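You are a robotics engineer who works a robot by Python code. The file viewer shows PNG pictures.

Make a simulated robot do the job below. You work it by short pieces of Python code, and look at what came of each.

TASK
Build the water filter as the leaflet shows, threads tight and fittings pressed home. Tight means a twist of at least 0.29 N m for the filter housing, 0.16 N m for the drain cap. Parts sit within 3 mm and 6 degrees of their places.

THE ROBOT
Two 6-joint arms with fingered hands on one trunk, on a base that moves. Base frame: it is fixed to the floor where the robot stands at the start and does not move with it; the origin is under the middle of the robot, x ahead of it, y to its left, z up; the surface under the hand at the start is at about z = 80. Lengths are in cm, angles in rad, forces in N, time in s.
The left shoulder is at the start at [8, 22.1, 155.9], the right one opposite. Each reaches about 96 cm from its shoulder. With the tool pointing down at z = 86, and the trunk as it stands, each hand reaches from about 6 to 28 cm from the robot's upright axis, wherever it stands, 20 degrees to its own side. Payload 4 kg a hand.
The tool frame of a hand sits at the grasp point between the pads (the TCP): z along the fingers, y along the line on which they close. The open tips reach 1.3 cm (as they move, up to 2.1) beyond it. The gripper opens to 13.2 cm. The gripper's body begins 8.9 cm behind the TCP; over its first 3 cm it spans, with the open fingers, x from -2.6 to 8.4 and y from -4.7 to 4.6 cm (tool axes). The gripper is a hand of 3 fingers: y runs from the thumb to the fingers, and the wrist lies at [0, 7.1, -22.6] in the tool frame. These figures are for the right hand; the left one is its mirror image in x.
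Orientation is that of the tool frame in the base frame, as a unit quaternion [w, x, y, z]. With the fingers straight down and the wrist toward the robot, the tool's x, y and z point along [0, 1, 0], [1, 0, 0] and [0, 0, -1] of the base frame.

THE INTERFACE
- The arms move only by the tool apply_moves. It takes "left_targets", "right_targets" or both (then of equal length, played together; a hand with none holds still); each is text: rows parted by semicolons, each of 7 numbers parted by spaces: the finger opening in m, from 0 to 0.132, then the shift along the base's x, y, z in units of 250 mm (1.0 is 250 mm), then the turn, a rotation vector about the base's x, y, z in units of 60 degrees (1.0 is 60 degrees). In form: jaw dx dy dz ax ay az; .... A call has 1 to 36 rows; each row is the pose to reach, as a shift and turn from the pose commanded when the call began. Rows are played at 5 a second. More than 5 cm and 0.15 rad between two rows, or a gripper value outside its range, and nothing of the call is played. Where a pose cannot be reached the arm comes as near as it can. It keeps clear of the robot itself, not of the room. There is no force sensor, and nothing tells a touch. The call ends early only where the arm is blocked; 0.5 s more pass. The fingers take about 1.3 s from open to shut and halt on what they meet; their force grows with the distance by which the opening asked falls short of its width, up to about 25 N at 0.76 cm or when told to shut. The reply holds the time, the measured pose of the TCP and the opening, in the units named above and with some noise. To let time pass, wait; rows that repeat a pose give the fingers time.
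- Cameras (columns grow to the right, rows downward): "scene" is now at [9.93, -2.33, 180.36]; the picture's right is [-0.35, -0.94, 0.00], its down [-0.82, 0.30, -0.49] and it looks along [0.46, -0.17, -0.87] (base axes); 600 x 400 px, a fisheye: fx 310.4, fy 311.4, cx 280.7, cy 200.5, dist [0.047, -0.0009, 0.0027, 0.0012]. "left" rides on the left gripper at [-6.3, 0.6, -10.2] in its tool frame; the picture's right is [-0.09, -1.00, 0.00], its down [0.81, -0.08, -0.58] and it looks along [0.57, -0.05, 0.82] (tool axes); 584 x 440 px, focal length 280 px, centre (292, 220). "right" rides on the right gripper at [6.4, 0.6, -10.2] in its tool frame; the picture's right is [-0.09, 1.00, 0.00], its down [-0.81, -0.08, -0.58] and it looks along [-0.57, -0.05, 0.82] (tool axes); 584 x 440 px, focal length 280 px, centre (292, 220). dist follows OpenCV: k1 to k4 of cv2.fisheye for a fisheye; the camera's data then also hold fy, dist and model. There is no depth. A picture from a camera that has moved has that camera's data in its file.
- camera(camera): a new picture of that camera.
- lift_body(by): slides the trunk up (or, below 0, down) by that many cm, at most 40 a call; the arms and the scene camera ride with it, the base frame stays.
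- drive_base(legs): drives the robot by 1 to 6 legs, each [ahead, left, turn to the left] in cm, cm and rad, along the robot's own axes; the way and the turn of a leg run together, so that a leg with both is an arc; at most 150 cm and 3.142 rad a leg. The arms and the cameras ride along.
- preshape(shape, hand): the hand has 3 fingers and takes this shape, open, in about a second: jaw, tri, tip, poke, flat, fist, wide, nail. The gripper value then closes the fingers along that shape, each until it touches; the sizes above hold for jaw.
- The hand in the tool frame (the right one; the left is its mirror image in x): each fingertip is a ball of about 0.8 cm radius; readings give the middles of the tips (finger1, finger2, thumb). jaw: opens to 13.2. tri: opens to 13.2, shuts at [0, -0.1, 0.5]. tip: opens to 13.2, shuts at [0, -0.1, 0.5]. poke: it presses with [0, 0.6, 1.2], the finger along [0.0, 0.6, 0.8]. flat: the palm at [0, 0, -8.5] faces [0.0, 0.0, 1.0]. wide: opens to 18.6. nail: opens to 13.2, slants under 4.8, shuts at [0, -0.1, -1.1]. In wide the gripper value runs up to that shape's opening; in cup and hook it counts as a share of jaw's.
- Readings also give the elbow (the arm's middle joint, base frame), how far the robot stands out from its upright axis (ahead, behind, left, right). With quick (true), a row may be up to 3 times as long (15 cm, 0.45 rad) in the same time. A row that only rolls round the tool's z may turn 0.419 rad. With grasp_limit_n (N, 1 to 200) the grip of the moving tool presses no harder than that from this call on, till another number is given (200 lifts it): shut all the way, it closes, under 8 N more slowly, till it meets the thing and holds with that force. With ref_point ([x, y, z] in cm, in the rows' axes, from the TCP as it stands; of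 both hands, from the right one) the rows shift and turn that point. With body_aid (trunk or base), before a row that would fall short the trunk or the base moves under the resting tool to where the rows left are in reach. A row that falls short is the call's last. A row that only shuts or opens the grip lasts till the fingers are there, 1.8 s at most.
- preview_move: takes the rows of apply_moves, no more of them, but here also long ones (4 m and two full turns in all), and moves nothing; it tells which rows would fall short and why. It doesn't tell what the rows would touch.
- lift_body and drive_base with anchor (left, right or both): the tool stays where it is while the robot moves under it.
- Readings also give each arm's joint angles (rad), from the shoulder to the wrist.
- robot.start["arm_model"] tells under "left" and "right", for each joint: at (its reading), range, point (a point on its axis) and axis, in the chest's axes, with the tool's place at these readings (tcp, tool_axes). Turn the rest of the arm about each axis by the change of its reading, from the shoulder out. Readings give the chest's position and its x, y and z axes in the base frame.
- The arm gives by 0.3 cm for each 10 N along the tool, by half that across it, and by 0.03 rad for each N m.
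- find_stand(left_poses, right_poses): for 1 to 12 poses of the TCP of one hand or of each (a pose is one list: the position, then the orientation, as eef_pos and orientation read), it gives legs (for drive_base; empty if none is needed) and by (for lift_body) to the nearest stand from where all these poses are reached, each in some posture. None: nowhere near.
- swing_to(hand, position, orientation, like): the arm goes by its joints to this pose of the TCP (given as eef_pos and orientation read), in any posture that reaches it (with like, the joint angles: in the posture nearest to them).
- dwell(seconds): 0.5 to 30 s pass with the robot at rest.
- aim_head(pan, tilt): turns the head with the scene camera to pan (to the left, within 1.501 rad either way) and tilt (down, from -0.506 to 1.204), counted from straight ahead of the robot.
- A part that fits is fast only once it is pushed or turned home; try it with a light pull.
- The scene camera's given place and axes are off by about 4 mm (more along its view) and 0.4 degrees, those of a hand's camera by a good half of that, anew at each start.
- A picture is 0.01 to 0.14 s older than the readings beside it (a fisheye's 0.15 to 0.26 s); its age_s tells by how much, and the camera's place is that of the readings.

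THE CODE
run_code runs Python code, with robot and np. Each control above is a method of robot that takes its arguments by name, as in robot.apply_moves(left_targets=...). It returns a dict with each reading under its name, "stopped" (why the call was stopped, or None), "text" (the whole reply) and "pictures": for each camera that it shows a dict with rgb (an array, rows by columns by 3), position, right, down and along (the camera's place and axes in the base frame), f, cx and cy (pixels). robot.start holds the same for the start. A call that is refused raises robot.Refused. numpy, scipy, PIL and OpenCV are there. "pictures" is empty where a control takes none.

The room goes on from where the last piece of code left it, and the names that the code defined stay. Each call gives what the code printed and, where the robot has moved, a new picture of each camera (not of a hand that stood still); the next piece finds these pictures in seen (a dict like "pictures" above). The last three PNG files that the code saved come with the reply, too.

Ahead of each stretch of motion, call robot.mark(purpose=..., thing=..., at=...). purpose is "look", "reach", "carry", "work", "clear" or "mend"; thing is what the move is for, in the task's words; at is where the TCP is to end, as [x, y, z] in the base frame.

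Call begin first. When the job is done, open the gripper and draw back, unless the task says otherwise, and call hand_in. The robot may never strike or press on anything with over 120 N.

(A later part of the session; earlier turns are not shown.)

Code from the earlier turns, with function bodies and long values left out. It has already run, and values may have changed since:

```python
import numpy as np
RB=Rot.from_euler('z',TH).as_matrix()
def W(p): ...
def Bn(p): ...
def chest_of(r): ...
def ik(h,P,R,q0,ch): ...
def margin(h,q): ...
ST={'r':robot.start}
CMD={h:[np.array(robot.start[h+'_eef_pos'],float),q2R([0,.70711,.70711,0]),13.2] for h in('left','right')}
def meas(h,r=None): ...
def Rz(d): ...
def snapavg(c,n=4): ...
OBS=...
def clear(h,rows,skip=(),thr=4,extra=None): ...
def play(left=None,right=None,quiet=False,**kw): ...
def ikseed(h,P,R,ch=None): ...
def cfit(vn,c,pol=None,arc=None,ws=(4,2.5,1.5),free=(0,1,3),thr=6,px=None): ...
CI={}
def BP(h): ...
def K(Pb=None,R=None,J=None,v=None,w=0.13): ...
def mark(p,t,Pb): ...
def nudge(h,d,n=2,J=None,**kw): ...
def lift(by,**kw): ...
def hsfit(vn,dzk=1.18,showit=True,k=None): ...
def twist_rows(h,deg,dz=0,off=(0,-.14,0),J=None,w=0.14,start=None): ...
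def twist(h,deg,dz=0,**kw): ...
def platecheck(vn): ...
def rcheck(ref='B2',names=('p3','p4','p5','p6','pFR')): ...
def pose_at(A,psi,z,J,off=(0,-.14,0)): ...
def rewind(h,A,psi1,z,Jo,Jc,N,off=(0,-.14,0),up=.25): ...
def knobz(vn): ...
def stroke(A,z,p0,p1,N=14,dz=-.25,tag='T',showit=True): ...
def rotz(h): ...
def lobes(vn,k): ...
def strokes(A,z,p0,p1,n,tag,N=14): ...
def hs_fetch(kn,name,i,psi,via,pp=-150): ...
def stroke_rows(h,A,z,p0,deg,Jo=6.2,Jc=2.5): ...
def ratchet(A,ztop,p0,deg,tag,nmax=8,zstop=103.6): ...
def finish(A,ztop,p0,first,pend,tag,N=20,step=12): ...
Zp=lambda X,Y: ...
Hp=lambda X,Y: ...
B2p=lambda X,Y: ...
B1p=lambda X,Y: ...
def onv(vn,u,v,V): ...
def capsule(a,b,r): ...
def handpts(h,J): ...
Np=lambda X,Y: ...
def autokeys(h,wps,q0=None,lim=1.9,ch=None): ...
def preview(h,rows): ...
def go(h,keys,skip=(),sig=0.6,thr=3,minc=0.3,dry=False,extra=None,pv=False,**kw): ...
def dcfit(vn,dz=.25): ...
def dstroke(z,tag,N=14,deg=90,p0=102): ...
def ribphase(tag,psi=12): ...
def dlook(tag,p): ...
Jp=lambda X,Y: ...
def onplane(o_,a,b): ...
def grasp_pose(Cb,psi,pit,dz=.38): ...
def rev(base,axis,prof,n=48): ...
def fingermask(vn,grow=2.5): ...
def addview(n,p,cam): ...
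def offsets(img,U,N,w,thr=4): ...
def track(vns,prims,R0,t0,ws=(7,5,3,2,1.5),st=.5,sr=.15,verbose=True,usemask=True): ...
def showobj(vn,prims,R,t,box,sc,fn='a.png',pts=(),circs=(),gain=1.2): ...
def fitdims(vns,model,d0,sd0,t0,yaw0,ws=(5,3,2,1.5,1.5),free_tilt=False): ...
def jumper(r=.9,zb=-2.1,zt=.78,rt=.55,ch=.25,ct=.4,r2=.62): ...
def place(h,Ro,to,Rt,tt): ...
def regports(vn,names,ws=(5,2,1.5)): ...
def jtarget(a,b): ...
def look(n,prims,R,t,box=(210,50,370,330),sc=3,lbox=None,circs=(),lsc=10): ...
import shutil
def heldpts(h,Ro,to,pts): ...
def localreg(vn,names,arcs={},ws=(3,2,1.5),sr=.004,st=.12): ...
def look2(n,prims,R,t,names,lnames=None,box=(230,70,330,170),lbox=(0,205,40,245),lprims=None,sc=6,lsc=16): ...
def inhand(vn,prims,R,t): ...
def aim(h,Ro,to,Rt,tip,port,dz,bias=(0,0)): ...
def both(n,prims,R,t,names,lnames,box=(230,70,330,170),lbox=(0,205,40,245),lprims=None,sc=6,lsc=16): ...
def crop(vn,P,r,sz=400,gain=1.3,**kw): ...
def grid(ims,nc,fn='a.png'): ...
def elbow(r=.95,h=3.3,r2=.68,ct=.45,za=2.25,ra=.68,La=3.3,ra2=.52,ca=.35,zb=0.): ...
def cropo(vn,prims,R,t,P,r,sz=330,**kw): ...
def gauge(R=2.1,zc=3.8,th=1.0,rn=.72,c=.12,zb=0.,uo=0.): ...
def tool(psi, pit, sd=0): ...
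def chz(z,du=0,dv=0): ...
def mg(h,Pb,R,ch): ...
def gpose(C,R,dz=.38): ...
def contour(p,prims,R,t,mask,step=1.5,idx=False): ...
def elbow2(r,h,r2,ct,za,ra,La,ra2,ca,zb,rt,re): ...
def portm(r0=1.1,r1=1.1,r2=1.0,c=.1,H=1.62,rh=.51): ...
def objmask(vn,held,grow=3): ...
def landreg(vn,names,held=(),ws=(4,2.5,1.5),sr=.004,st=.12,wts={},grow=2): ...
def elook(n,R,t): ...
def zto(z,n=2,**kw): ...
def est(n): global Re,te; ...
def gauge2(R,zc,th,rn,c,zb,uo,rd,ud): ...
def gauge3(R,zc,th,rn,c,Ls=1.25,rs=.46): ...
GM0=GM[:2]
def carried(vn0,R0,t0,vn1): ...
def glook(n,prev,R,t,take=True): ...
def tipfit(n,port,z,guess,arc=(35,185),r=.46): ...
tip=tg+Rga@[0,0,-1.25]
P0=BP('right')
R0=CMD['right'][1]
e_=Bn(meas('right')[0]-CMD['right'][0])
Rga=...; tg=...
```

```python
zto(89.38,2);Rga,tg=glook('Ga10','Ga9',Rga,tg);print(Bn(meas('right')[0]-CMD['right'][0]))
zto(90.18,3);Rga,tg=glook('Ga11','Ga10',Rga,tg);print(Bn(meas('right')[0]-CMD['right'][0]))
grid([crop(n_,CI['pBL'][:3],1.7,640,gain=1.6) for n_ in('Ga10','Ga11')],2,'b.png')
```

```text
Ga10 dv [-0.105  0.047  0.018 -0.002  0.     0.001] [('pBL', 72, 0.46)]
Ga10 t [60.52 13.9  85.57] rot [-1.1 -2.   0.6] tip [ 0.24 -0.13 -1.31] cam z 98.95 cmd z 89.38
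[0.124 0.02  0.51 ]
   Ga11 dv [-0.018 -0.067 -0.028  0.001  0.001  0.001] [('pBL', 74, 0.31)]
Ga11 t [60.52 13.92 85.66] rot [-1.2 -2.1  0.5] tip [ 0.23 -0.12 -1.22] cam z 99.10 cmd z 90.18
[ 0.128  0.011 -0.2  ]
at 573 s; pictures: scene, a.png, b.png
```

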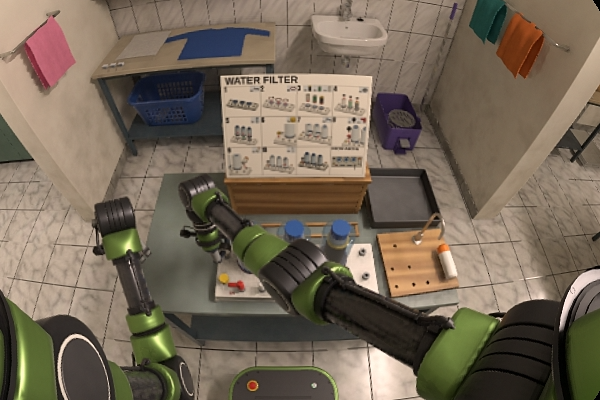

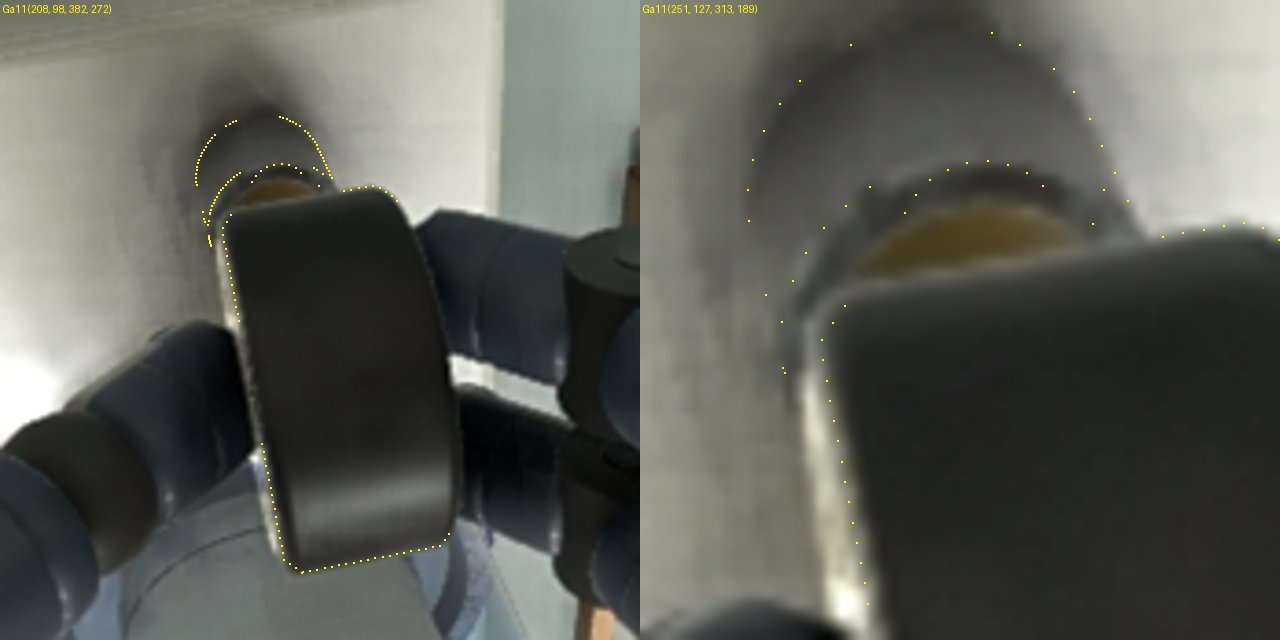

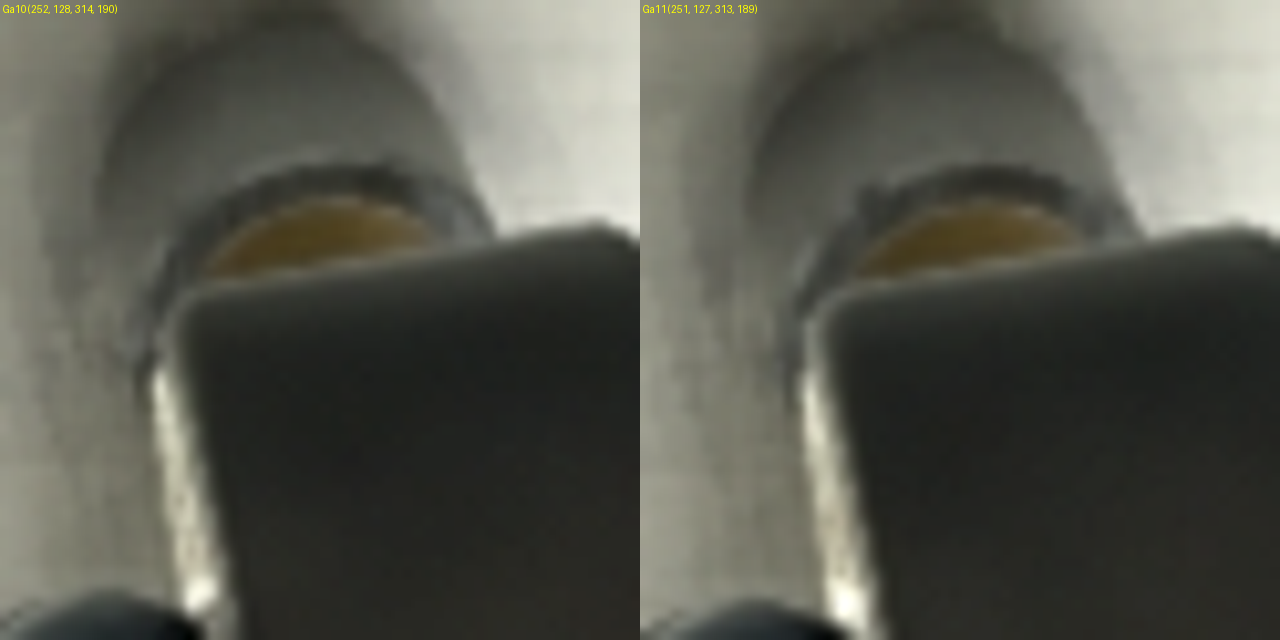

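```python
P0=BP('right');R0=CMD['right'][1]
mark('clear','gauge',P0+[0,0,8])
play(right=[(W(P0+[0,0,-0.35]),R0,0.0),(W(P0+[-0.05,0,-0.35]),R0,2.2),(W(P0+[-0.1,0,-0.2]),R0,3.6)])
Rga,tg=glook('Ga12','Ga11',Rga,tg);shutil.copy('a.png','c.png')
OBS['gauge']=('box',(59.3,11.8,85.6),(61.4,16.2,91.7))
vs=['B1','B3','B4','N1','J1','K1','K2','K3','E1','Ga1','Ga4','Hs3']
grid([crop(v_,[55.5,-56.7,84.5],7.5,340) for v_ in vs],4,'a.png')
grid([crop(v_,[63,-49.1,91],11,340) for v_ in ['B1','B2','B3','B4','J1','E1','Ga1','Ga4','Z2','Hs3','Hd3','N1']],4,'b.png')
```

```text
right at [60.27 14.28 89.76] err [ 0.33  0.07 -0.22] rot [-0.3 -0.2  0.2] grip 3.56 q [-0.747, 0.775, 0.0, 0.656, 0.284, -1.874, 0.822]
   Ga12 dv [-0.075 -0.015 -0.025  0.     0.     0.001] [('pBL', 70, 0.39)]
Ga12 t [60.29 13.96 85.66] rot [-2.3 -0.4 -1.4] tip [-0.03 -0.1  -1.23] cam z 99.01 cmd z 89.98
at 574 s; pictures: scene, right, c.png, a.png, b.png
```

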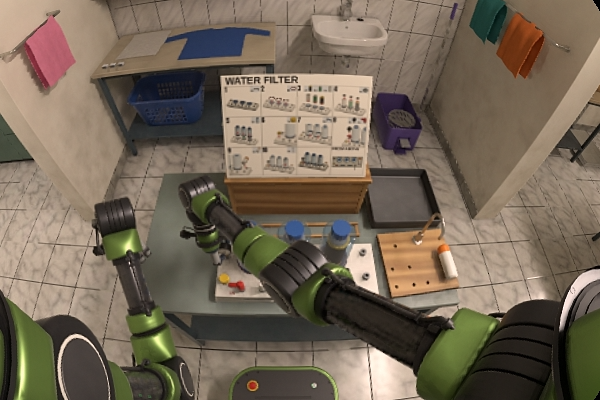

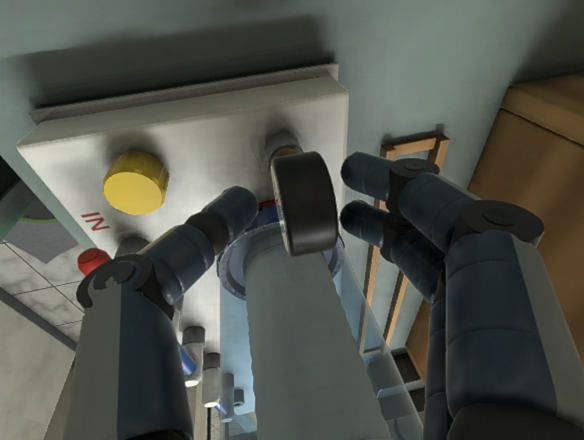

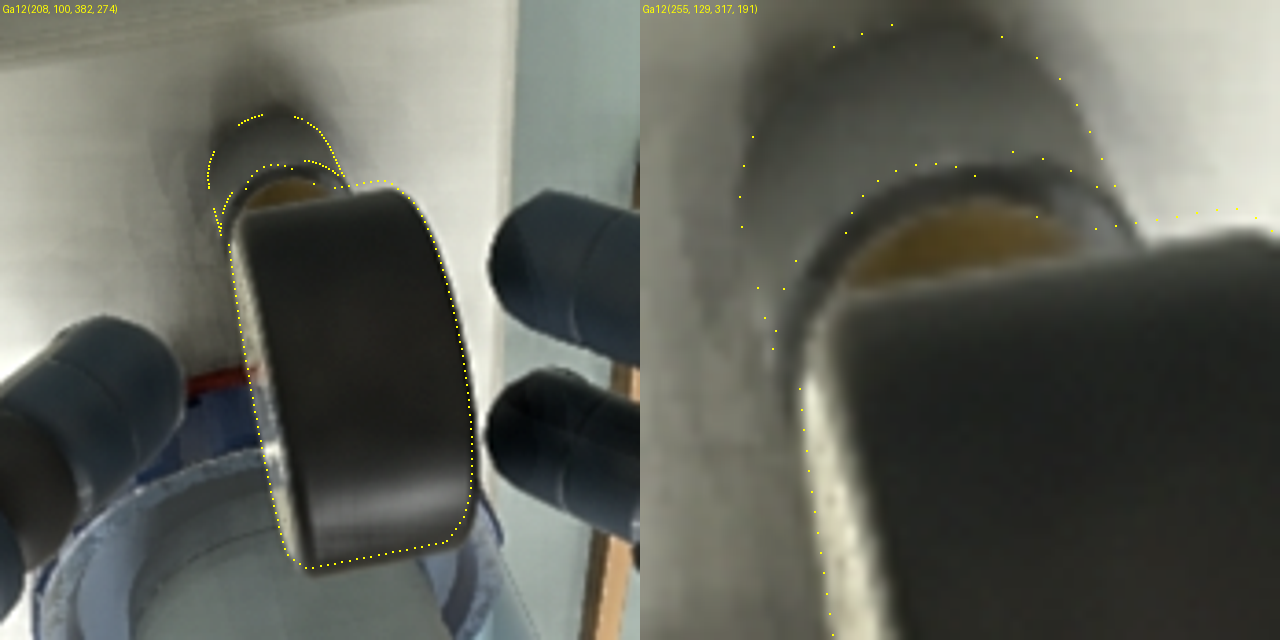

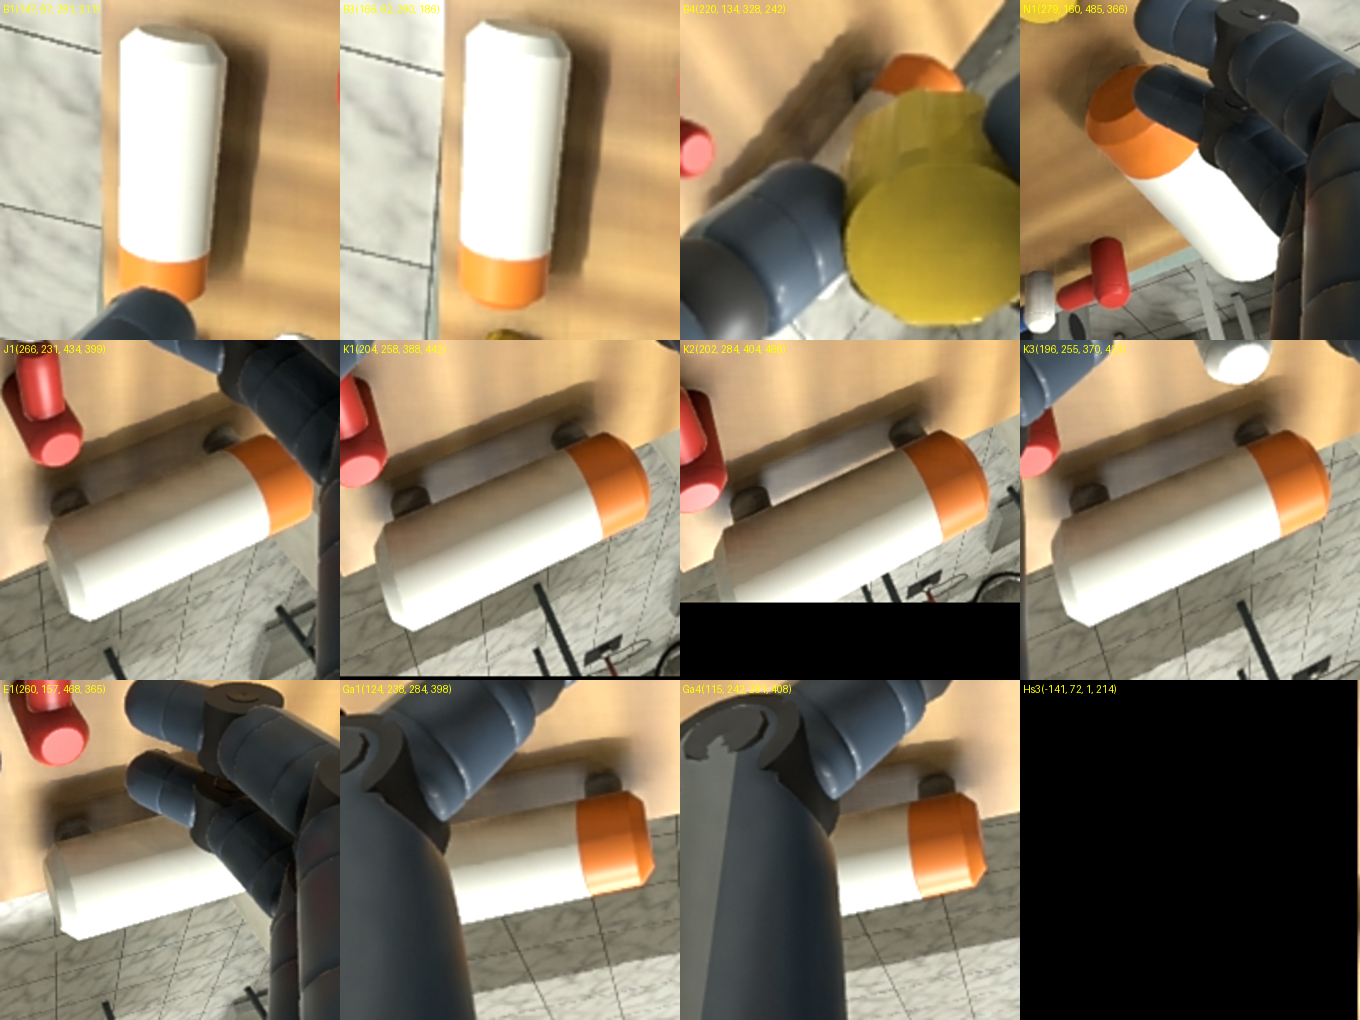

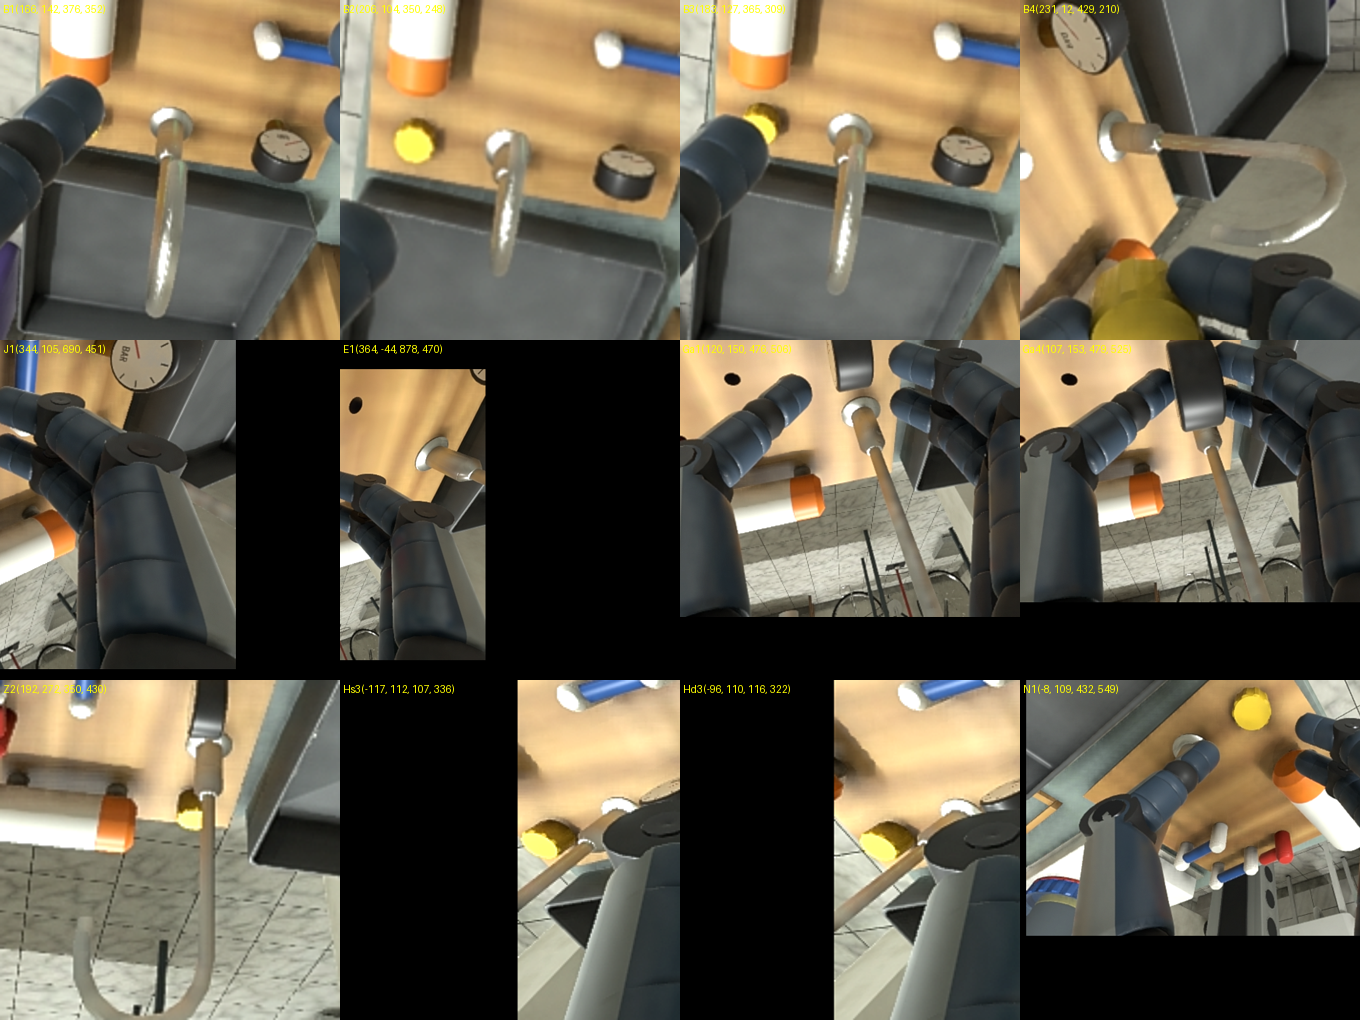

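```python
R_,t_=track('Ga12',GM0,Rz(-.2),CI['pBL'][:3],ws=(4,3,2,1.5),sr=.03,st=.1)
def filt(r,zc,Lf,Lb,c,r2,rl):
    return [rev((0,0,zc),(1,0,0),[(-Lf,r2),(-Lf+c,r),(Lb-c,r),(Lb,r2)],n=64)]+[rev((s*4,0,0),(0,0,1),[(0,rl),(zc-1.2,rl)]) for s in(-1,1)]
tf,Rf,df=fitdims(['B1','B3','J1','K1','K2','K3','E1','Ga1','N1'],filt,[1.9,3.4,5.9,5.9,.55,1.5,.8],[.2,.4,.4,.4,.2,.2,.2],[55.5,-56.85,82.0],3.3,ws=(6,4,3,2,1.5,1.5))
FM=filt(*df)
def tap(rf,hf,rb,hb,rr,hr,Ra,zs,rf2=1.2,cb=.3):
    pr=[rev((0,0,0),(0,0,1),[(0,rf),(hf*.4,rf),(hf,rf2)]),rev((0,0,0),(0,0,1),[(hf,rb),(hb-cb,rb),(hb,rb-cb)]),rev((0,0,0),(0,0,1),[(hb,rr),(hr,rr)],n=24)]
    A=np.linspace(0,np.pi,9);C=np.c_[-Ra+Ra*np.cos(A),0*A,hr+Ra*np.sin(A)];T=np.c_[-np.sin(A),0*A,np.cos(A)]
    ring=lambda c,t:c+rr*(np.outer(np.cos(np.linspace(0,2*np.pi,24,endpoint=False)),[0,1,0])+np.outer(np.sin(np.linspace(0,2*np.pi,24,endpoint=False)),np.cross(t,[0,1,0])))
    pr+=[np.r_[ring(C[i],T[i]),ring(C[i+1],T[i+1])] for i in range(8)]
    return pr+[rev((-2*Ra,0,0),(0,0,1),[(zs,rr),(hr,rr)],n=24)]
tt_,Rt_,dt=fitdims(['B1','B3','B4','E1','Ga1','Z2'],tap,[1.5,.4,.9,4.6,.5,15.2,3.5,13.6,1.2,.3],[.2,.2,.1,.3,.1,.5,.3,.5,.2,.1],[65.4,-49.1,82.0],3.0,ws=(5,4,3,2,1.5,1.5),free_tilt=True)
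TM=tap(*dt)
grid([cropo(v_,FM,Rf,tf,[55.5,-56.7,84.5],7.2,440) for v_ in ['B3','J1','K1','K3','Ga1','N1']],3,'a.png')
grid([cropo(v_,TM,Rt_,tt_,[63,-49.1,91],r_,440) for v_,r_ in [('B1',10),('B3',10),('B4',12),('Z2',12)]]+[cropo(v_,TM,Rt_,tt_,[65.4,-49.1,85],4.5,440) for v_ in('E1','Ga1')],3,'b.png')
```

```text
['Ga12'] t [60.56 14.17 85.68] rot [ 2.7 -2.1  1.3] n 181 med 0.27 mean -0.04
t [ 55.53 -56.6   81.98] yaw [3.4 0.  0. ] dims [2.007 3.091 5.811 5.78  0.601 1.404 0.859] shifts [-0.08  0.04 -0.09 -0.11  0.02 -0.   -0.01  0.04 -0.1   0.06 -0.09 -0.1   0.11 -0.07  0.12 -0.05  0.04 -0.09] n 1680 med 0.14
t [ 65.62 -49.05  82.21] yaw [2.6 0.1 0.1] dims [ 1.769  0.123  1.043  4.199  0.468 14.803  3.541 13.363  1.2    0.348] shifts [-0.01  0.02 -0.06 -0.09 -0.03 -0.04  0.09 -0.03  0.18 -0.06 -0.22 -0.02] n 1097 med 0.19
at 574 s; pictures: a.png, b.png
```

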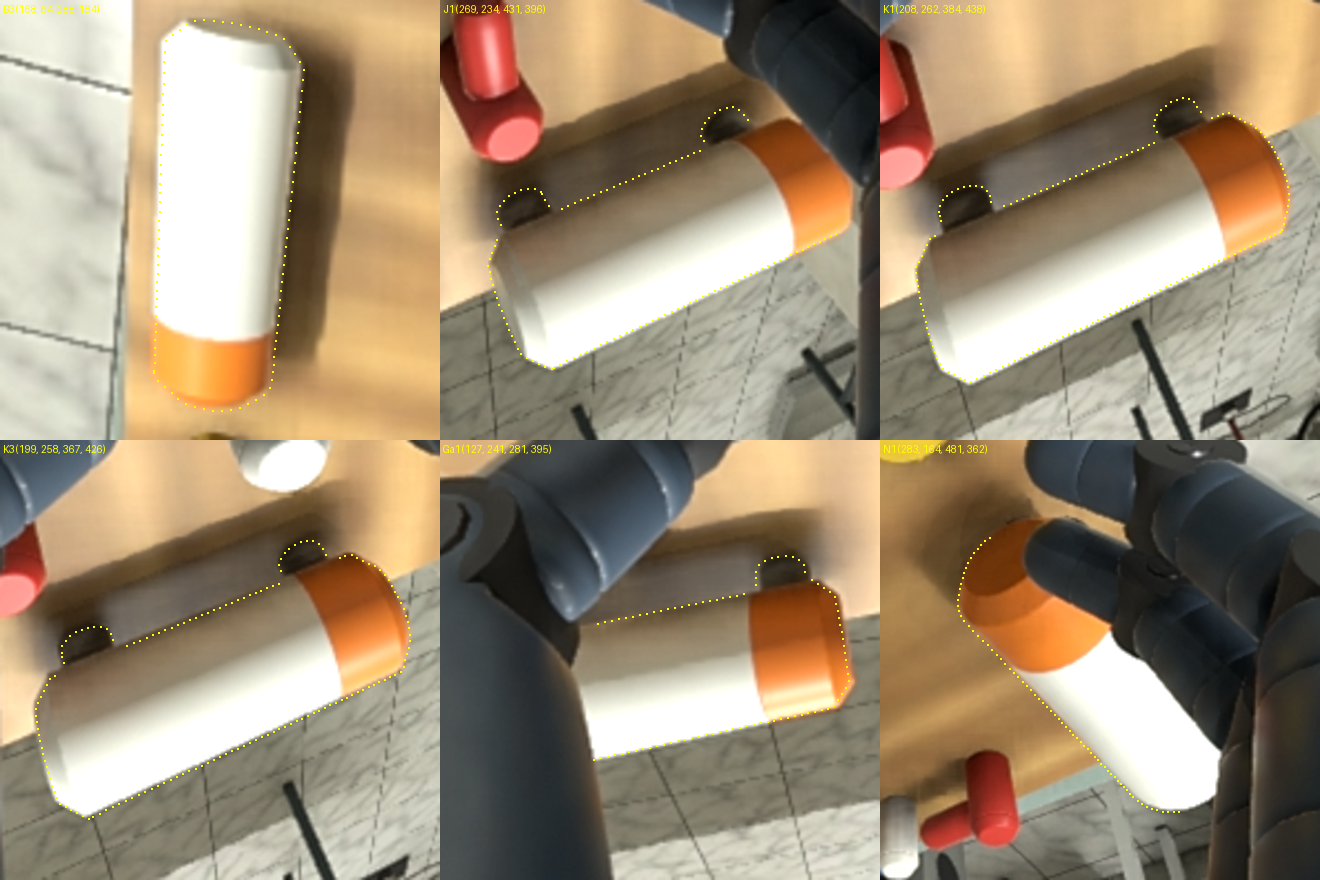

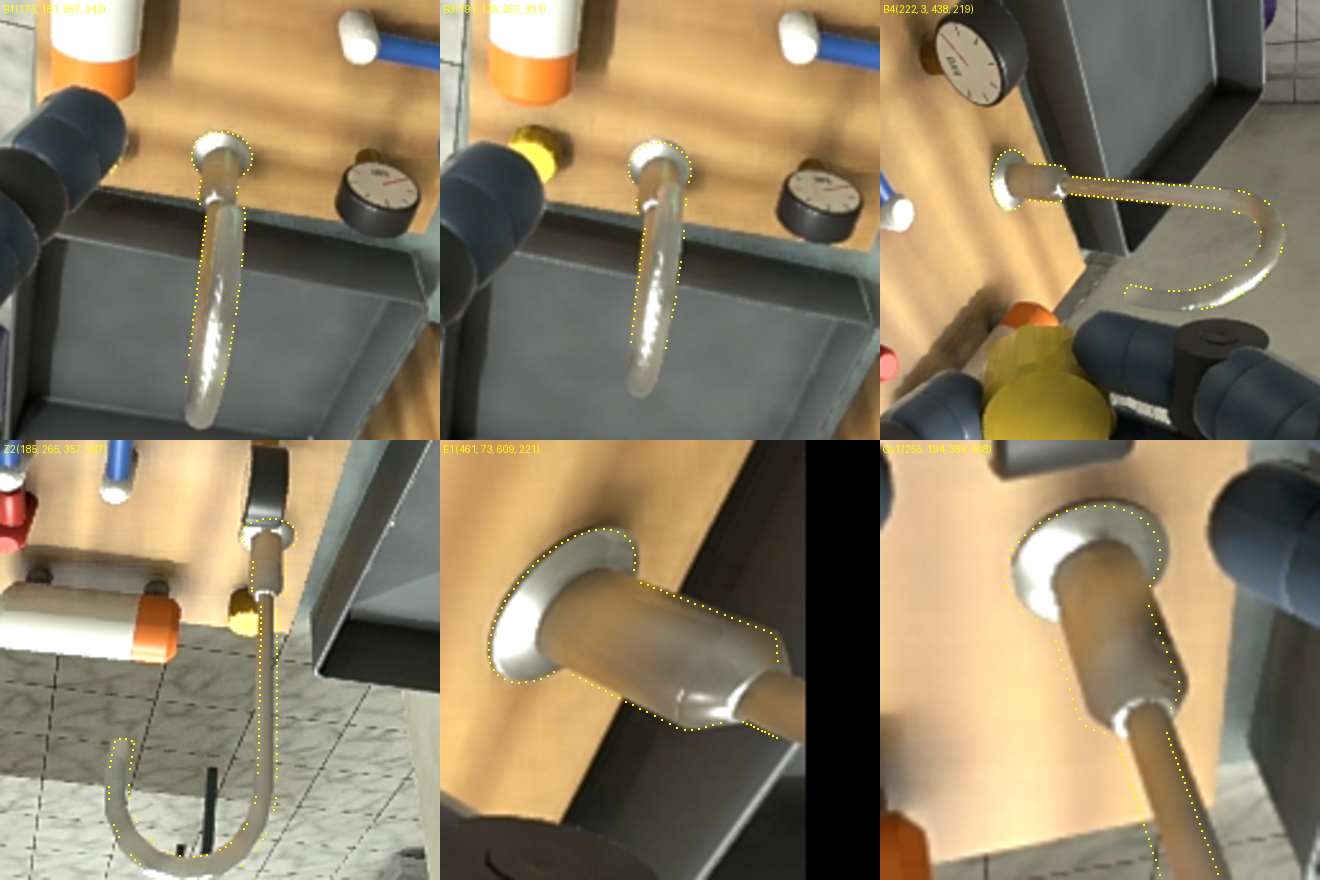

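```python
def toolz(psi,pit,sd_):return RB@Rz(psi)@RB.T@tool(0,pit,sd_)
OBS['filt']=capsule(tf+Rf@[-4.3,0,df[1]],tf+Rf@[4.3,0,df[1]],2.1)
for k_ in('tap1','tap2','tap3'):OBS.pop(k_,None)
def tapobs(R,t):
    c=lambda a,b,r:capsule(t+R@np.array(a,float),t+R@np.array(b,float),r)
    return dict(tap0=('cyl',t[0],t[1],1.8,t[2]-.2,t[2]+.4),tap1=c([0,0,1],[0,0,3.2],1.05),tap2=c([0,0,4],[0,0,15.5],.5),tap3=c([-.2,0,15.8],[-2.2,0,18.2],.7),tap4=c([-2.2,0,18.2],[-4.9,0,18.2],.7),tap5=c([-4.9,0,18.2],[-7.0,0,15.8],.7),tap6=c([-7.08,0,15.8],[-7.08,0,13.6],.5))
OBS.update(tapobs(Rt_,tt_))
tF=np.r_[(CI['pFR'][:2]+CI['pBR'][:2])/2,85.62];d_=CI['pBR']-CI['pFR'];yF=np.degrees(np.arctan2(d_[1],d_[0]));print(tF,yF,CI['pFR'],CI['pBR'])
def mgq(h,Pb,R,ch):
    q=ikseed(h,W(Pb),R,ch)
    if q is None:return '--'
    m=margin(h,q);return 'J%d %.2f '%([1,2,4,5,6,7][m.argmin()],m.min())+str(np.round(q[[1,3,4,5,6]],1))
for psi_,pit_,sd_ in((90,20,25),(90,20,0),(-90,-20,25),(-90,-20,0)):
    Ra=toolz(psi_+3.4,pit_,sd_);Rb_=toolz(psi_+yF,pit_,sd_);Pa=gpose(tf+[0,0,df[1]],Ra);Pb_=gpose(tF+[0,0,df[1]],Rb_)
    print('==',psi_,pit_,sd_)
    clear('right',[(W(Pa),Ra,5.4)],skip=('filt',),thr=3);clear('right',[(W(Pb_),Rb_,5.2)],skip=('filt',),thr=3)
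    for z_ in(146,151,156):print(z_,mgq('right',Pa,Ra,chz(z_)),'|',mgq('right',Pb_,Rb_,chz(z_)),'|',mgq('right',Pb_+[0,0,3],Rb_,chz(z_)))
```

```text
[ 56.658 -28.316  85.62 ] -0.2484306327571199 [ 52.65  -28.299  85.625   0.5  ] [ 60.666 -28.333  85.625   0.507]
== 90 20 25
  clearance {'board': (1.1, 0, 8)}
  clearance {'plate': (2.7, 0, 8), 'H3': (1.1, 0, 5)}
146 J7 0.56 [ 0.2  1.4  0.1 -1.1 -2.4] | J4 0.62 [-0.2  1.9 -0.3 -1.3 -1.6] | J4 0.54 [-0.2  2.  -0.3 -1.4 -1.6]
151 J7 0.54 [ 0.2  1.3  0.1 -0.9 -2.5] | J4 0.77 [-0.2  1.8 -0.3 -1.1 -1.6] | J4 0.68 [-0.2  1.9 -0.3 -1.2 -1.6]
156 J7 0.50 [ 0.2  1.   0.2 -0.7 -2.5] | J4 0.93 [-0.2  1.6 -0.3 -1.  -1.5] | J4 0.83 [-0.2  1.7 -0.3 -1.1 -1.5]
== 90 20 0
  clearance {'bench': (2.9, 0, 8), 'board': (0.9, 0, 8)}
  clearance {'plate': (2.6, 0, 8), 'H3': (0.7, 0, 5), 'H3k': (2.9, 0, 5)}
146 J6 0.66 [ 0.4  1.2 -0.3 -1.4 -2.3] | J6 0.26 [ 0.1  1.7 -0.4 -1.7 -1.7] | J6 0.18 [ 0.1  1.8 -0.4 -1.8 -1.8]
151 J7 0.74 [ 0.4  1.  -0.3 -1.2 -2.3] | J6 0.40 [ 0.1  1.6 -0.3 -1.6 -1.7] | J6 0.32 [ 0.1  1.7 -0.3 -1.7 -1.7]
156 J4 0.74 [ 0.5  0.8 -0.3 -1.  -2.2] | J6 0.54 [ 0.1  1.4 -0.3 -1.5 -1.6] | J6 0.45 [ 0.1  1.5 -0.3 -1.6 -1.7]
== -90 -20 25
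  clearance {'bench': (2.5, 0, 0), 'board': (0.5, 0, 0)}
  clearance {'plate': (2.2, 0, 0), 'H3': (0.6, 0, 9), 'H3k': (2.8, 0, 9), 'pBR': (3.0, 0, 0), 'pFR': (2.9, 0, 4), 'tap3': (1.9, 0, 18), 'tap4': (1.9, 0, 18), 'tap5': (2.7, 0, 18)}
146 -- | J6 -0.04 [ 0.4  1.1  1.  -2.   1.7] | J6 -0.09 [ 0.4  1.2  1.  -2.1  1.8]
151 -- | J6 0.07 [ 0.4  0.9  0.9 -1.9  1.5] | J6 0.00 [ 0.4  1.   1.  -2.   1.6]
156 -- | J6 0.24 [ 0.6  0.4  0.9 -1.8  1.3] | J6 0.12 [ 0.5  0.7  0.9 -1.9  1.5]
== -90 -20 0
  clearance {'bench': (2.9, 0, 0), 'board': (0.9, 0, 0)}
  clearance {'plate': (2.6, 0, 0), 'H3': (1.0, 0, 9), 'pBR': (2.7, 0, 0), 'pFR': (2.7, 0, 4)}
146 -- | J6 0.05 [ 0.1  1.5  1.  -2.   1.4] | J6 0.01 [ 0.1  1.6  1.1 -2.   1.5]
151 -- | J6 0.13 [ 0.2  1.3  1.  -1.9  1.3] | J6 0.08 [ 0.2  1.4  1.  -1.9  1.4]
156 -- | J6 0.23 [ 0.2  1.1  0.9 -1.8  1.1] | J6 0.17 [ 0.2  1.2  1.  -1.8  1.2]
at 574 s; pictures: none, as the robot has not moved
```

```python
import io,contextlib
def quiet(f,*a,**k):
    with contextlib.redirect_stdout(io.StringIO()):return f(*a,**k)
OB0=dict(OBS);tT=CI['p6'][:3].copy()
def tapcheck(psi_,pit_,sd_,zs=(146,151,156),hz=2.7):
    global OBS
    Ra=toolz(psi_+3,pit_,sd_);Rb_=toolz(psi_,pit_,sd_);Pa=gpose(tt_*[1,1,0]+[0,0,82+hz],Ra);Pb_=gpose(tT+[0,0,hz],Rb_)
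    OBS=dict(OB0);OBS['filt']=capsule(tF+[-4.3,0,3.09],tF+[4.3,0,3.09],2.1)
    ca=quiet(clear,'right',[(W(Pa),Ra,3.6)],skip=('tap1',),thr=2.5)
    OBS.update(tapobs(np.eye(3),tT));cb=quiet(clear,'right',[(W(Pb_),Rb_,3.4)],skip=('tap1','p6'),thr=2.5)
    OBS=dict(OB0)
    print('==',psi_,pit_,sd_,{k:(v[0],v[2]) for k,v in ca.items()},{k:(v[0],v[2]) for k,v in cb.items()})
    for z_ in zs:print('   ',z_,mgq('right',Pa,Ra,chz(z_)),'|',mgq('right',Pb_,Rb_,chz(z_)))
for a_ in((45,0,42),(55,0,42),(55,15,42),(70,0,50),(90,0,55),(90,20,55),(125,0,42),(125,20,42)):tapcheck(*a_,zs=(146,153))
```

```text
== 45 0 42 {'board': (1.0, 0), 'tap0': (0.7, 0), 'tap2': (1.6, 4), 'tap6': (1.6, 14)} {'H3': (1.3, 5), 'p5': (2.4, 0), 'jB': (0.5, 1), 'jB2': (0.2, 1), 'tap0': (0.8, 0), 'tap2': (1.5, 4), 'tap6': (1.6, 14)}
    146 J6 0.62 [ 0.2  1.3 -1.  -1.4 -0.6] | J6 -0.17 [-0.1  1.7 -0.8 -2.2 -0.2]
    153 J6 0.75 [ 0.2  1.  -1.  -1.3 -0.4] | J6 -0.02 [-0.1  1.5 -0.7 -2.   0. ]
== 55 0 42 {'board': (1.0, 0), 'tap0': (0.7, 0), 'tap2': (1.6, 4), 'tap5': (2.0, 14), 'tap6': (0.6, 14)} {'H3': (1.9, 4), 'p5': (2.1, 0), 'jB': (0.1, 1), 'jB2': (-0.3, 1), 'tap0': (0.8, 0), 'tap2': (1.5, 4), 'tap5': (1.9, 14), 'tap6': (0.5, 14)}
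    146 J6 0.79 [ 0.1  1.4 -1.  -1.2 -0.7] | J6 -0.05 [-0.2  1.8 -0.9 -2.1 -0.3]
    153 J6 0.91 [ 0.2  1.1 -1.1 -1.1 -0.5] | J6 0.09 [-0.2  1.5 -0.8 -1.9 -0.1]
== 55 15 42 {'board': (1.3, 8), 'tap0': (0.9, 8), 'tap2': (1.3, 4), 'tap5': (1.6, 17), 'tap6': (0.2, 12)} {'H3': (2.2, 4), 'p5': (2.2, 0), 'jB': (0.7, 1), 'jB2': (0.4, 1), 'tap0': (1.0, 8), 'tap2': (1.2, 4), 'tap5': (1.5, 17), 'tap6': (0.0, 12)}
    146 J6 1.04 [ 0.   1.5 -0.7 -1.  -1. ] | J6 0.25 [-0.4  1.9 -0.8 -1.8 -0.3]
    153 J4 1.15 [ 0.1  1.2 -0.8 -0.8 -0.8] | J6 0.38 [-0.3  1.7 -0.8 -1.6 -0.1]
== 70 0 50 {'board': (0.9, 0), 'tap0': (0.6, 0), 'tap2': (1.5, 4), 'tap6': (1.1, 14)} {'H3': (2.3, 4), 'p5': (1.9, 0), 'jB': (-0.1, 1), 'jB2': (-0.3, 1), 'tap0': (0.7, 0), 'tap2': (1.4, 4), 'tap6': (0.9, 14)}
    146 J4 1.13 [-0.   1.4 -1.  -0.8 -0.8] | J6 0.19 [-0.3  1.8 -1.  -1.8 -0.3]
    153 J4 1.09 [ 0.1  1.1 -1.2 -0.7 -0.5] | J6 0.30 [-0.3  1.6 -1.  -1.7 -0.1]
== 90 0 55 {'board': (0.8, 0), 'tap0': (0.6, 0), 'tap2': (1.5, 4), 'tap6': (1.8, 12)} {'plate': (2.5, 0), 'filt': (2.4, 8), 'p5': (2.0, 0), 'jB': (1.2, 1), 'jB2': (1.1, 1), 'tap0': (0.7, 0), 'tap2': (1.4, 4), 'tap6': (1.6, 12)}
    146 J2 1.11 [-0.   1.4 -0.6 -0.3 -1.3] | J6 0.62 [-0.5  1.9 -1.1 -1.4 -0.3]
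    153 J4 1.06 [ 0.   1.1 -1.4 -0.2 -0.5] | J6 0.69 [-0.4  1.6 -1.2 -1.3 -0.1]
== 90 20 55 {'board': (1.3, 8), 'tap0': (0.9, 8), 'tap2': (1.2, 4), 'tap6': (2.3, 13)} {'filt': (1.1, 9), 'jB': (2.0, 0), 'jB2': (2.0, 4), 'tap0': (1.0, 8), 'tap2': (1.1, 4), 'tap6': (2.1, 13)}
    146 J7 0.38 [ 0.1  1.3  0.7 -0.5 -2.6] | J2 0.52 [-0.6  2.  -0.9 -0.7 -0.6]
    153 J7 -0.11 [ 0.2  0.9  1.1 -0.3 -3.1] | J2 0.60 [-0.6  1.7 -1.1 -0.6 -0.4]
== 125 0 42 {'board': (1.0, 0), 'tap0': (0.7, 0), 'tap2': (1.6, 4), 'tap5': (1.0, 17), 'tap6': (0.5, 13)} {'filt': (0.5, 9), 'jB': (1.9, 4), 'jB2': (1.7, 4), 'tap0': (0.8, 0), 'tap2': (1.5, 4), 'tap5': (0.9, 17), 'tap6': (0.3, 13)}
    146 J7 -0.03 [ 0.1  1.3  0.7 -0.7 -3. ] | J4 0.52 [-0.6  2.  -0.5 -0.6 -1.6]
    153 J7 0.07 [ 0.2  1.   0.9 -0.5  2.9] | J2 0.63 [-0.5  1.8 -0.7 -0.4 -1.3]
== 125 20 42 {'board': (1.1, 8), 'tap0': (0.7, 8), 'tap2': (1.2, 4)} {'filt': (-1.0, 10), 'jB2': (2.4, 4), 'tap0': (0.9, 8), 'tap2': (1.1, 4)}
    146 J7 -0.12 [ 0.4  1.   0.8 -1.   3.1] | J7 0.50 [-0.4  2.   0.4 -0.8 -2.5]
    153 J7 0.26 [ 0.6  0.4  1.  -0.7  2.7] | J7 0.37 [-0.4  1.8  0.5 -0.7 -2.6]
at 574 s; pictures: none, as the robot has not moved
```

```python
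OBS=dict(OB0)
print(clear('right',[(CMD['right'][0]+[0,0,z_],CMD['right'][1],3.6) for z_ in(0,1,2,4,6)]))
lift(6)
Rf=Rz(3.4);Rg=toolz(93.4,23,25);Pg=gpose(tf+[0,0,df[1]],Rg,.42);print(Pg)
P0=BP('right')
keys=[K((53,14,96.3),toolz(4,24,8),3.8),K((48,7,96),toolz(18,28,14),4.2),K((47,-10,95),toolz(45,26,24),4.8),K((47,-28,94.5),toolz(70,22,28),5.4),K((48.5,-46,93.5),toolz(88,22,27),5.8),K(Pg+[-2.6,-1.4,6.4],Rg,5.8),K(Pg+[-1.2,-1.0,4.2],Rg,5.8,v=1.5)]
rows=go('right',keys,pv=True,dry=True)
```

```text
clearance {'H1': (2.4, 0, 12), 'dcap': (3.9, 0, 8), 'pBL': (3.0, 0, 8), 'gauge': (0.4, 1, 4)}
{'H1': (2.4, 0, 12), 'dcap': (3.9, 0, 8), 'pBL': (3.0, 0, 8), 'gauge': (0.4, 1, 4)}
stopped None {} base [7.39, -5.76, -0.363] chest [  9.372  -2.938 151.6  ]
  left at [ 54.14  36.15 106.21] err [-0.15  0.12  0.04] rot [ 0.1 -0.  -0. ] grip 3.88 q [0.339, -0.009, 0.0, 2.135, -0.389, -1.527, -2.616]
  right at [60.17 14.22 95.85] err [ 0.33  0.07 -0.22] rot [-0.2 -0.4  0.2] grip 3.52 q [-0.747, 0.773, 0.0, 0.667, 0.284, -1.883, 0.824]
[ 55.376 -56.778  85.423]
right 25 rows; margins [ 0.92  0.64  0.43  2.33 -0.09  0.47] err 0.0002 jump 0.29 bad [3, 4, 5, 6, 7, 8] end q [ 0.9   0.19  0.    1.35  0.19 -1.06 -2.53]
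  clearance {'H1': (1.6, 3, 4), 'filt': (2.3, 24, 8)}
PREVIEW: right hand would fall short: row 4, 5, 6, 7, 8, 9, 10, 11, 12, 13, 14, 15, 16, 17, 18, 19, 20, 21, 22, 23, 24, 25 (row 4: joint 5 at its end (1 is at the shoulder); short by 1.3 cm and 0.035 rad; another posture of the arm reaches the last pose; with body_aid the robot looks for a place from which the rows are in reach)
at 576 s; pictures: scene, right, left
```

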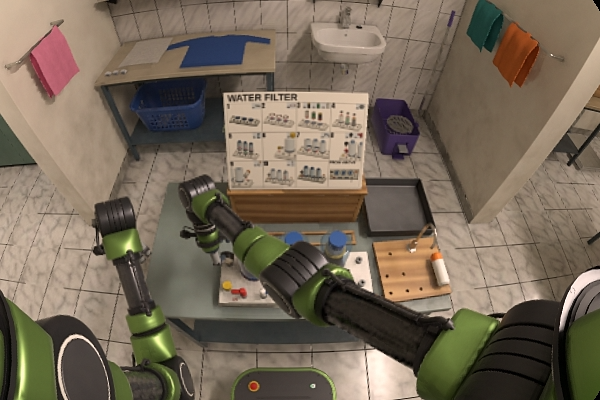

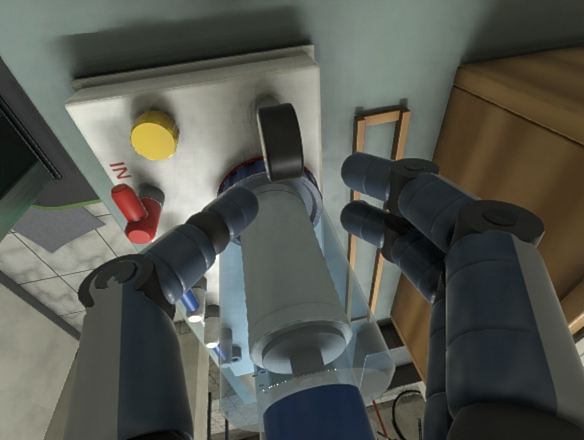

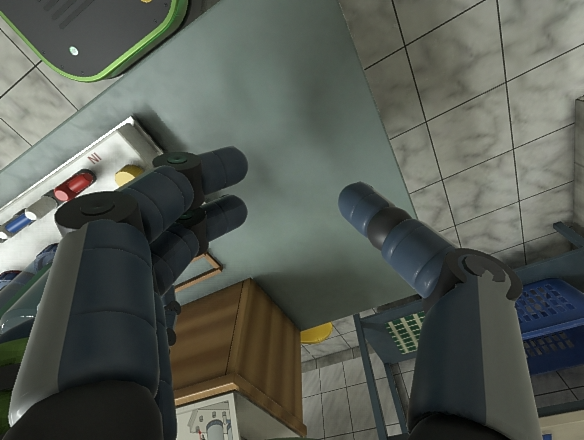

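```python
keys=[K((53,14,96.0),toolz(4,28,7),3.8),K((49,7,95.4),toolz(18,36,10),4.2),K((48.5,-10,94.5),toolz(45,32,18),4.8),K((48.5,-28,94.0),toolz(70,24,25),5.4),K((49,-46,93.2),toolz(88,22,27),5.8),K(Pg+[-2.6,-1.4,6.4],Rg,5.8),K(Pg+[-1.2,-1.0,4.2],Rg,5.8,v=1.5)]
mark('reach','inline filter',Pg)
if go('right',keys,pv=True,minc=1.0):
    addview('Fi1',snapavg('right'),'right');Rf,tf=track('Fi1',FM,Rf,tf,sr=.02)
    showobj('Fi1',FM,Rf,tf,(130,20,460,360),3)
```

```text
right 25 rows; margins [0.92 0.71 0.46 2.44 0.06 0.47] err 0.0002 jump 0.26 bad [] end q [ 0.9   0.19  0.    1.35  0.19 -1.06 -2.53]
  clearance {'H1': (1.2, 4, 4), 'H2': (2.3, 8, 4), 'H3': (2.8, 12, 4), 'filt': (2.3, 24, 8)}
PREVIEW: right hand would fall short: row 16, 17, 18, 19, 20, 21, 22, 23, 24, 25 (row 16: the arm would meet the robot's body; short by 1.7 cm and 0.035 rad; another posture of the arm reaches the last pose; with body_aid the robot looks for a place from which the rows are in reach)
NOT PLAYED
at 576 s; pictures: scene
```

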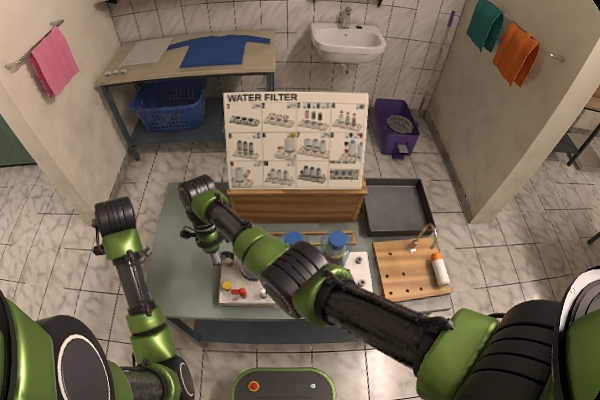

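```python
def qtrace(h,rows,step=2):
    q=np.array(ST['r'][h+'_joint angles'],float);ch=chest_of(ST['r'])
    for i,(P_,R_,J_) in enumerate(rows):
        q,e=ik(h,P_,R_,q,ch)
        if i%step==0 or i==len(rows)-1:print(i,np.round(Bn(P_),1),np.round(q,2))
keys=[K((53,14,96.0),toolz(4,28,7),3.8),K((48.7,7,95.2),toolz(18,36,10),4.2),K((48.5,-10,94.0),toolz(45,30,14),4.8),K((49.5,-25,93.2),toolz(68,20,16),5.4),K((52,-38,92.6),toolz(84,19,18),5.8),K((51.3,-49,92.4),toolz(91,22,23),5.8),K(Pg+[-2.6,-1.2,6.2],Rg,5.8),K(Pg+[-1.2,-1.0,4.2],Rg,5.8,v=1.5)]
rows=go('right',keys,pv=True,dry=True);qtrace('right',rows)
```

```text
right 25 rows; margins [0.92 0.84 0.53 2.44 0.06 0.47] err 0.0002 jump 0.23 bad [] end q [ 0.9   0.19  0.    1.35  0.19 -1.06 -2.53]
  clearance {'H1': (1.3, 4, 4), 'H2': (2.3, 9, 4), 'jB': (2.9, 10, 8), 'jB2': (2.7, 10, 8), 'H3': (1.8, 12, 4), 'filt': (2.3, 24, 8)}
0 [59.1 14.1 96.1] [-0.76  0.71  0.    0.79  0.28 -1.92  0.84]
2 [54.4 13.8 96. ] [-0.88  0.45  0.    1.22  0.13 -1.94  0.87]
4 [50.4  9.6 95.5] [-0.95  0.2   0.    1.56 -0.03 -1.94  0.72]
6 [48.7  2.6 94.9] [-0.89 -0.02  0.    1.79 -0.14 -1.93  0.42]
8 [48.6 -5.3 94.3] [-0.71 -0.18  0.    1.93 -0.23 -1.9   0.01]
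10 [ 48.7 -13.2  93.8] [-0.47 -0.28  0.    2.01 -0.32 -1.82 -0.44]
12 [ 49.2 -21.1  93.4] [-0.2  -0.32  0.    2.03 -0.41 -1.69 -0.9 ]
14 [ 50.3 -28.9  93. ] [ 0.09 -0.3   0.    2.01 -0.4  -1.5  -1.33]
16 [ 51.6 -36.7  92.7] [ 0.38 -0.22  0.    1.93 -0.28 -1.33 -1.75]
18 [ 51.6 -44.5  92.5] [ 0.65 -0.13  0.    1.82 -0.07 -1.21 -2.13]
20 [ 51.9 -52.4  92.1] [ 0.85  0.03  0.    1.63  0.12 -1.17 -2.41]
22 [ 53.3 -57.7  90.9] [ 0.92  0.17  0.    1.42  0.19 -1.1  -2.53]
24 [ 54.2 -57.8  89.6] [ 0.9   0.19  0.    1.35  0.19 -1.06 -2.53]
at 576 s; pictures: scene
```

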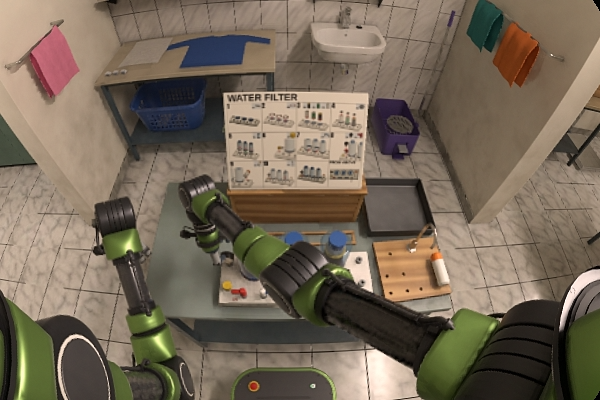

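```python
play(right=rows)
addview('Fi1',snapavg('right'),'right');Rf,tf=track('Fi1',FM,Rf,tf,sr=.02)
showobj('Fi1',FM,Rf,tf,(130,20,460,360),3)
# would the two placing poses be in reach?
Rb_=toolz(90+yF,23,25);Pb_=gpose(tF+[0,0,df[1]],Rb_)
for nm,P_,R_ in(('filter',Pb_+[0,0,3],Rb_),('filter',Pb_-[0,0,.6],Rb_),('tap',gpose(tT+[0,0,5],toolz(85,0,55)),toolz(85,0,55))):
    print(nm,mgq('right',P_,R_,chest_of(ST['r'])),preview('right',[(W(P_),R_,3.)]))
```

```text
right at [ 54.47 -57.78  89.41] err [ 0.29 -0.   -0.21] rot [0.5 0.1 0.3] grip 5.65 q [0.899, 0.194, 0.0, 1.353, 0.199, -1.065, -2.529]
['Fi1'] t [ 55.58 -56.59  81.97] rot [-0.1 -0.2  3. ] n 333 med 0.13 mean 0.03
filter J4 0.70 [-0.2  1.9 -0.2 -1.2 -1.6] True
filter J4 0.81 [-0.2  1.8 -0.2 -1.1 -1.6] True
PREVIEW: right hand would fall short: row 1 (row 1: the arm would meet the robot's body; short by 17.3 cm and 0.349 rad; another posture of the arm reaches the last pose; with body_aid the robot looks for a place from which the rows are in reach)
tap J6 0.52 [-0.4  1.8 -1.1 -1.5 -0.2] False
at 582 s; pictures: scene, right, a.png
```

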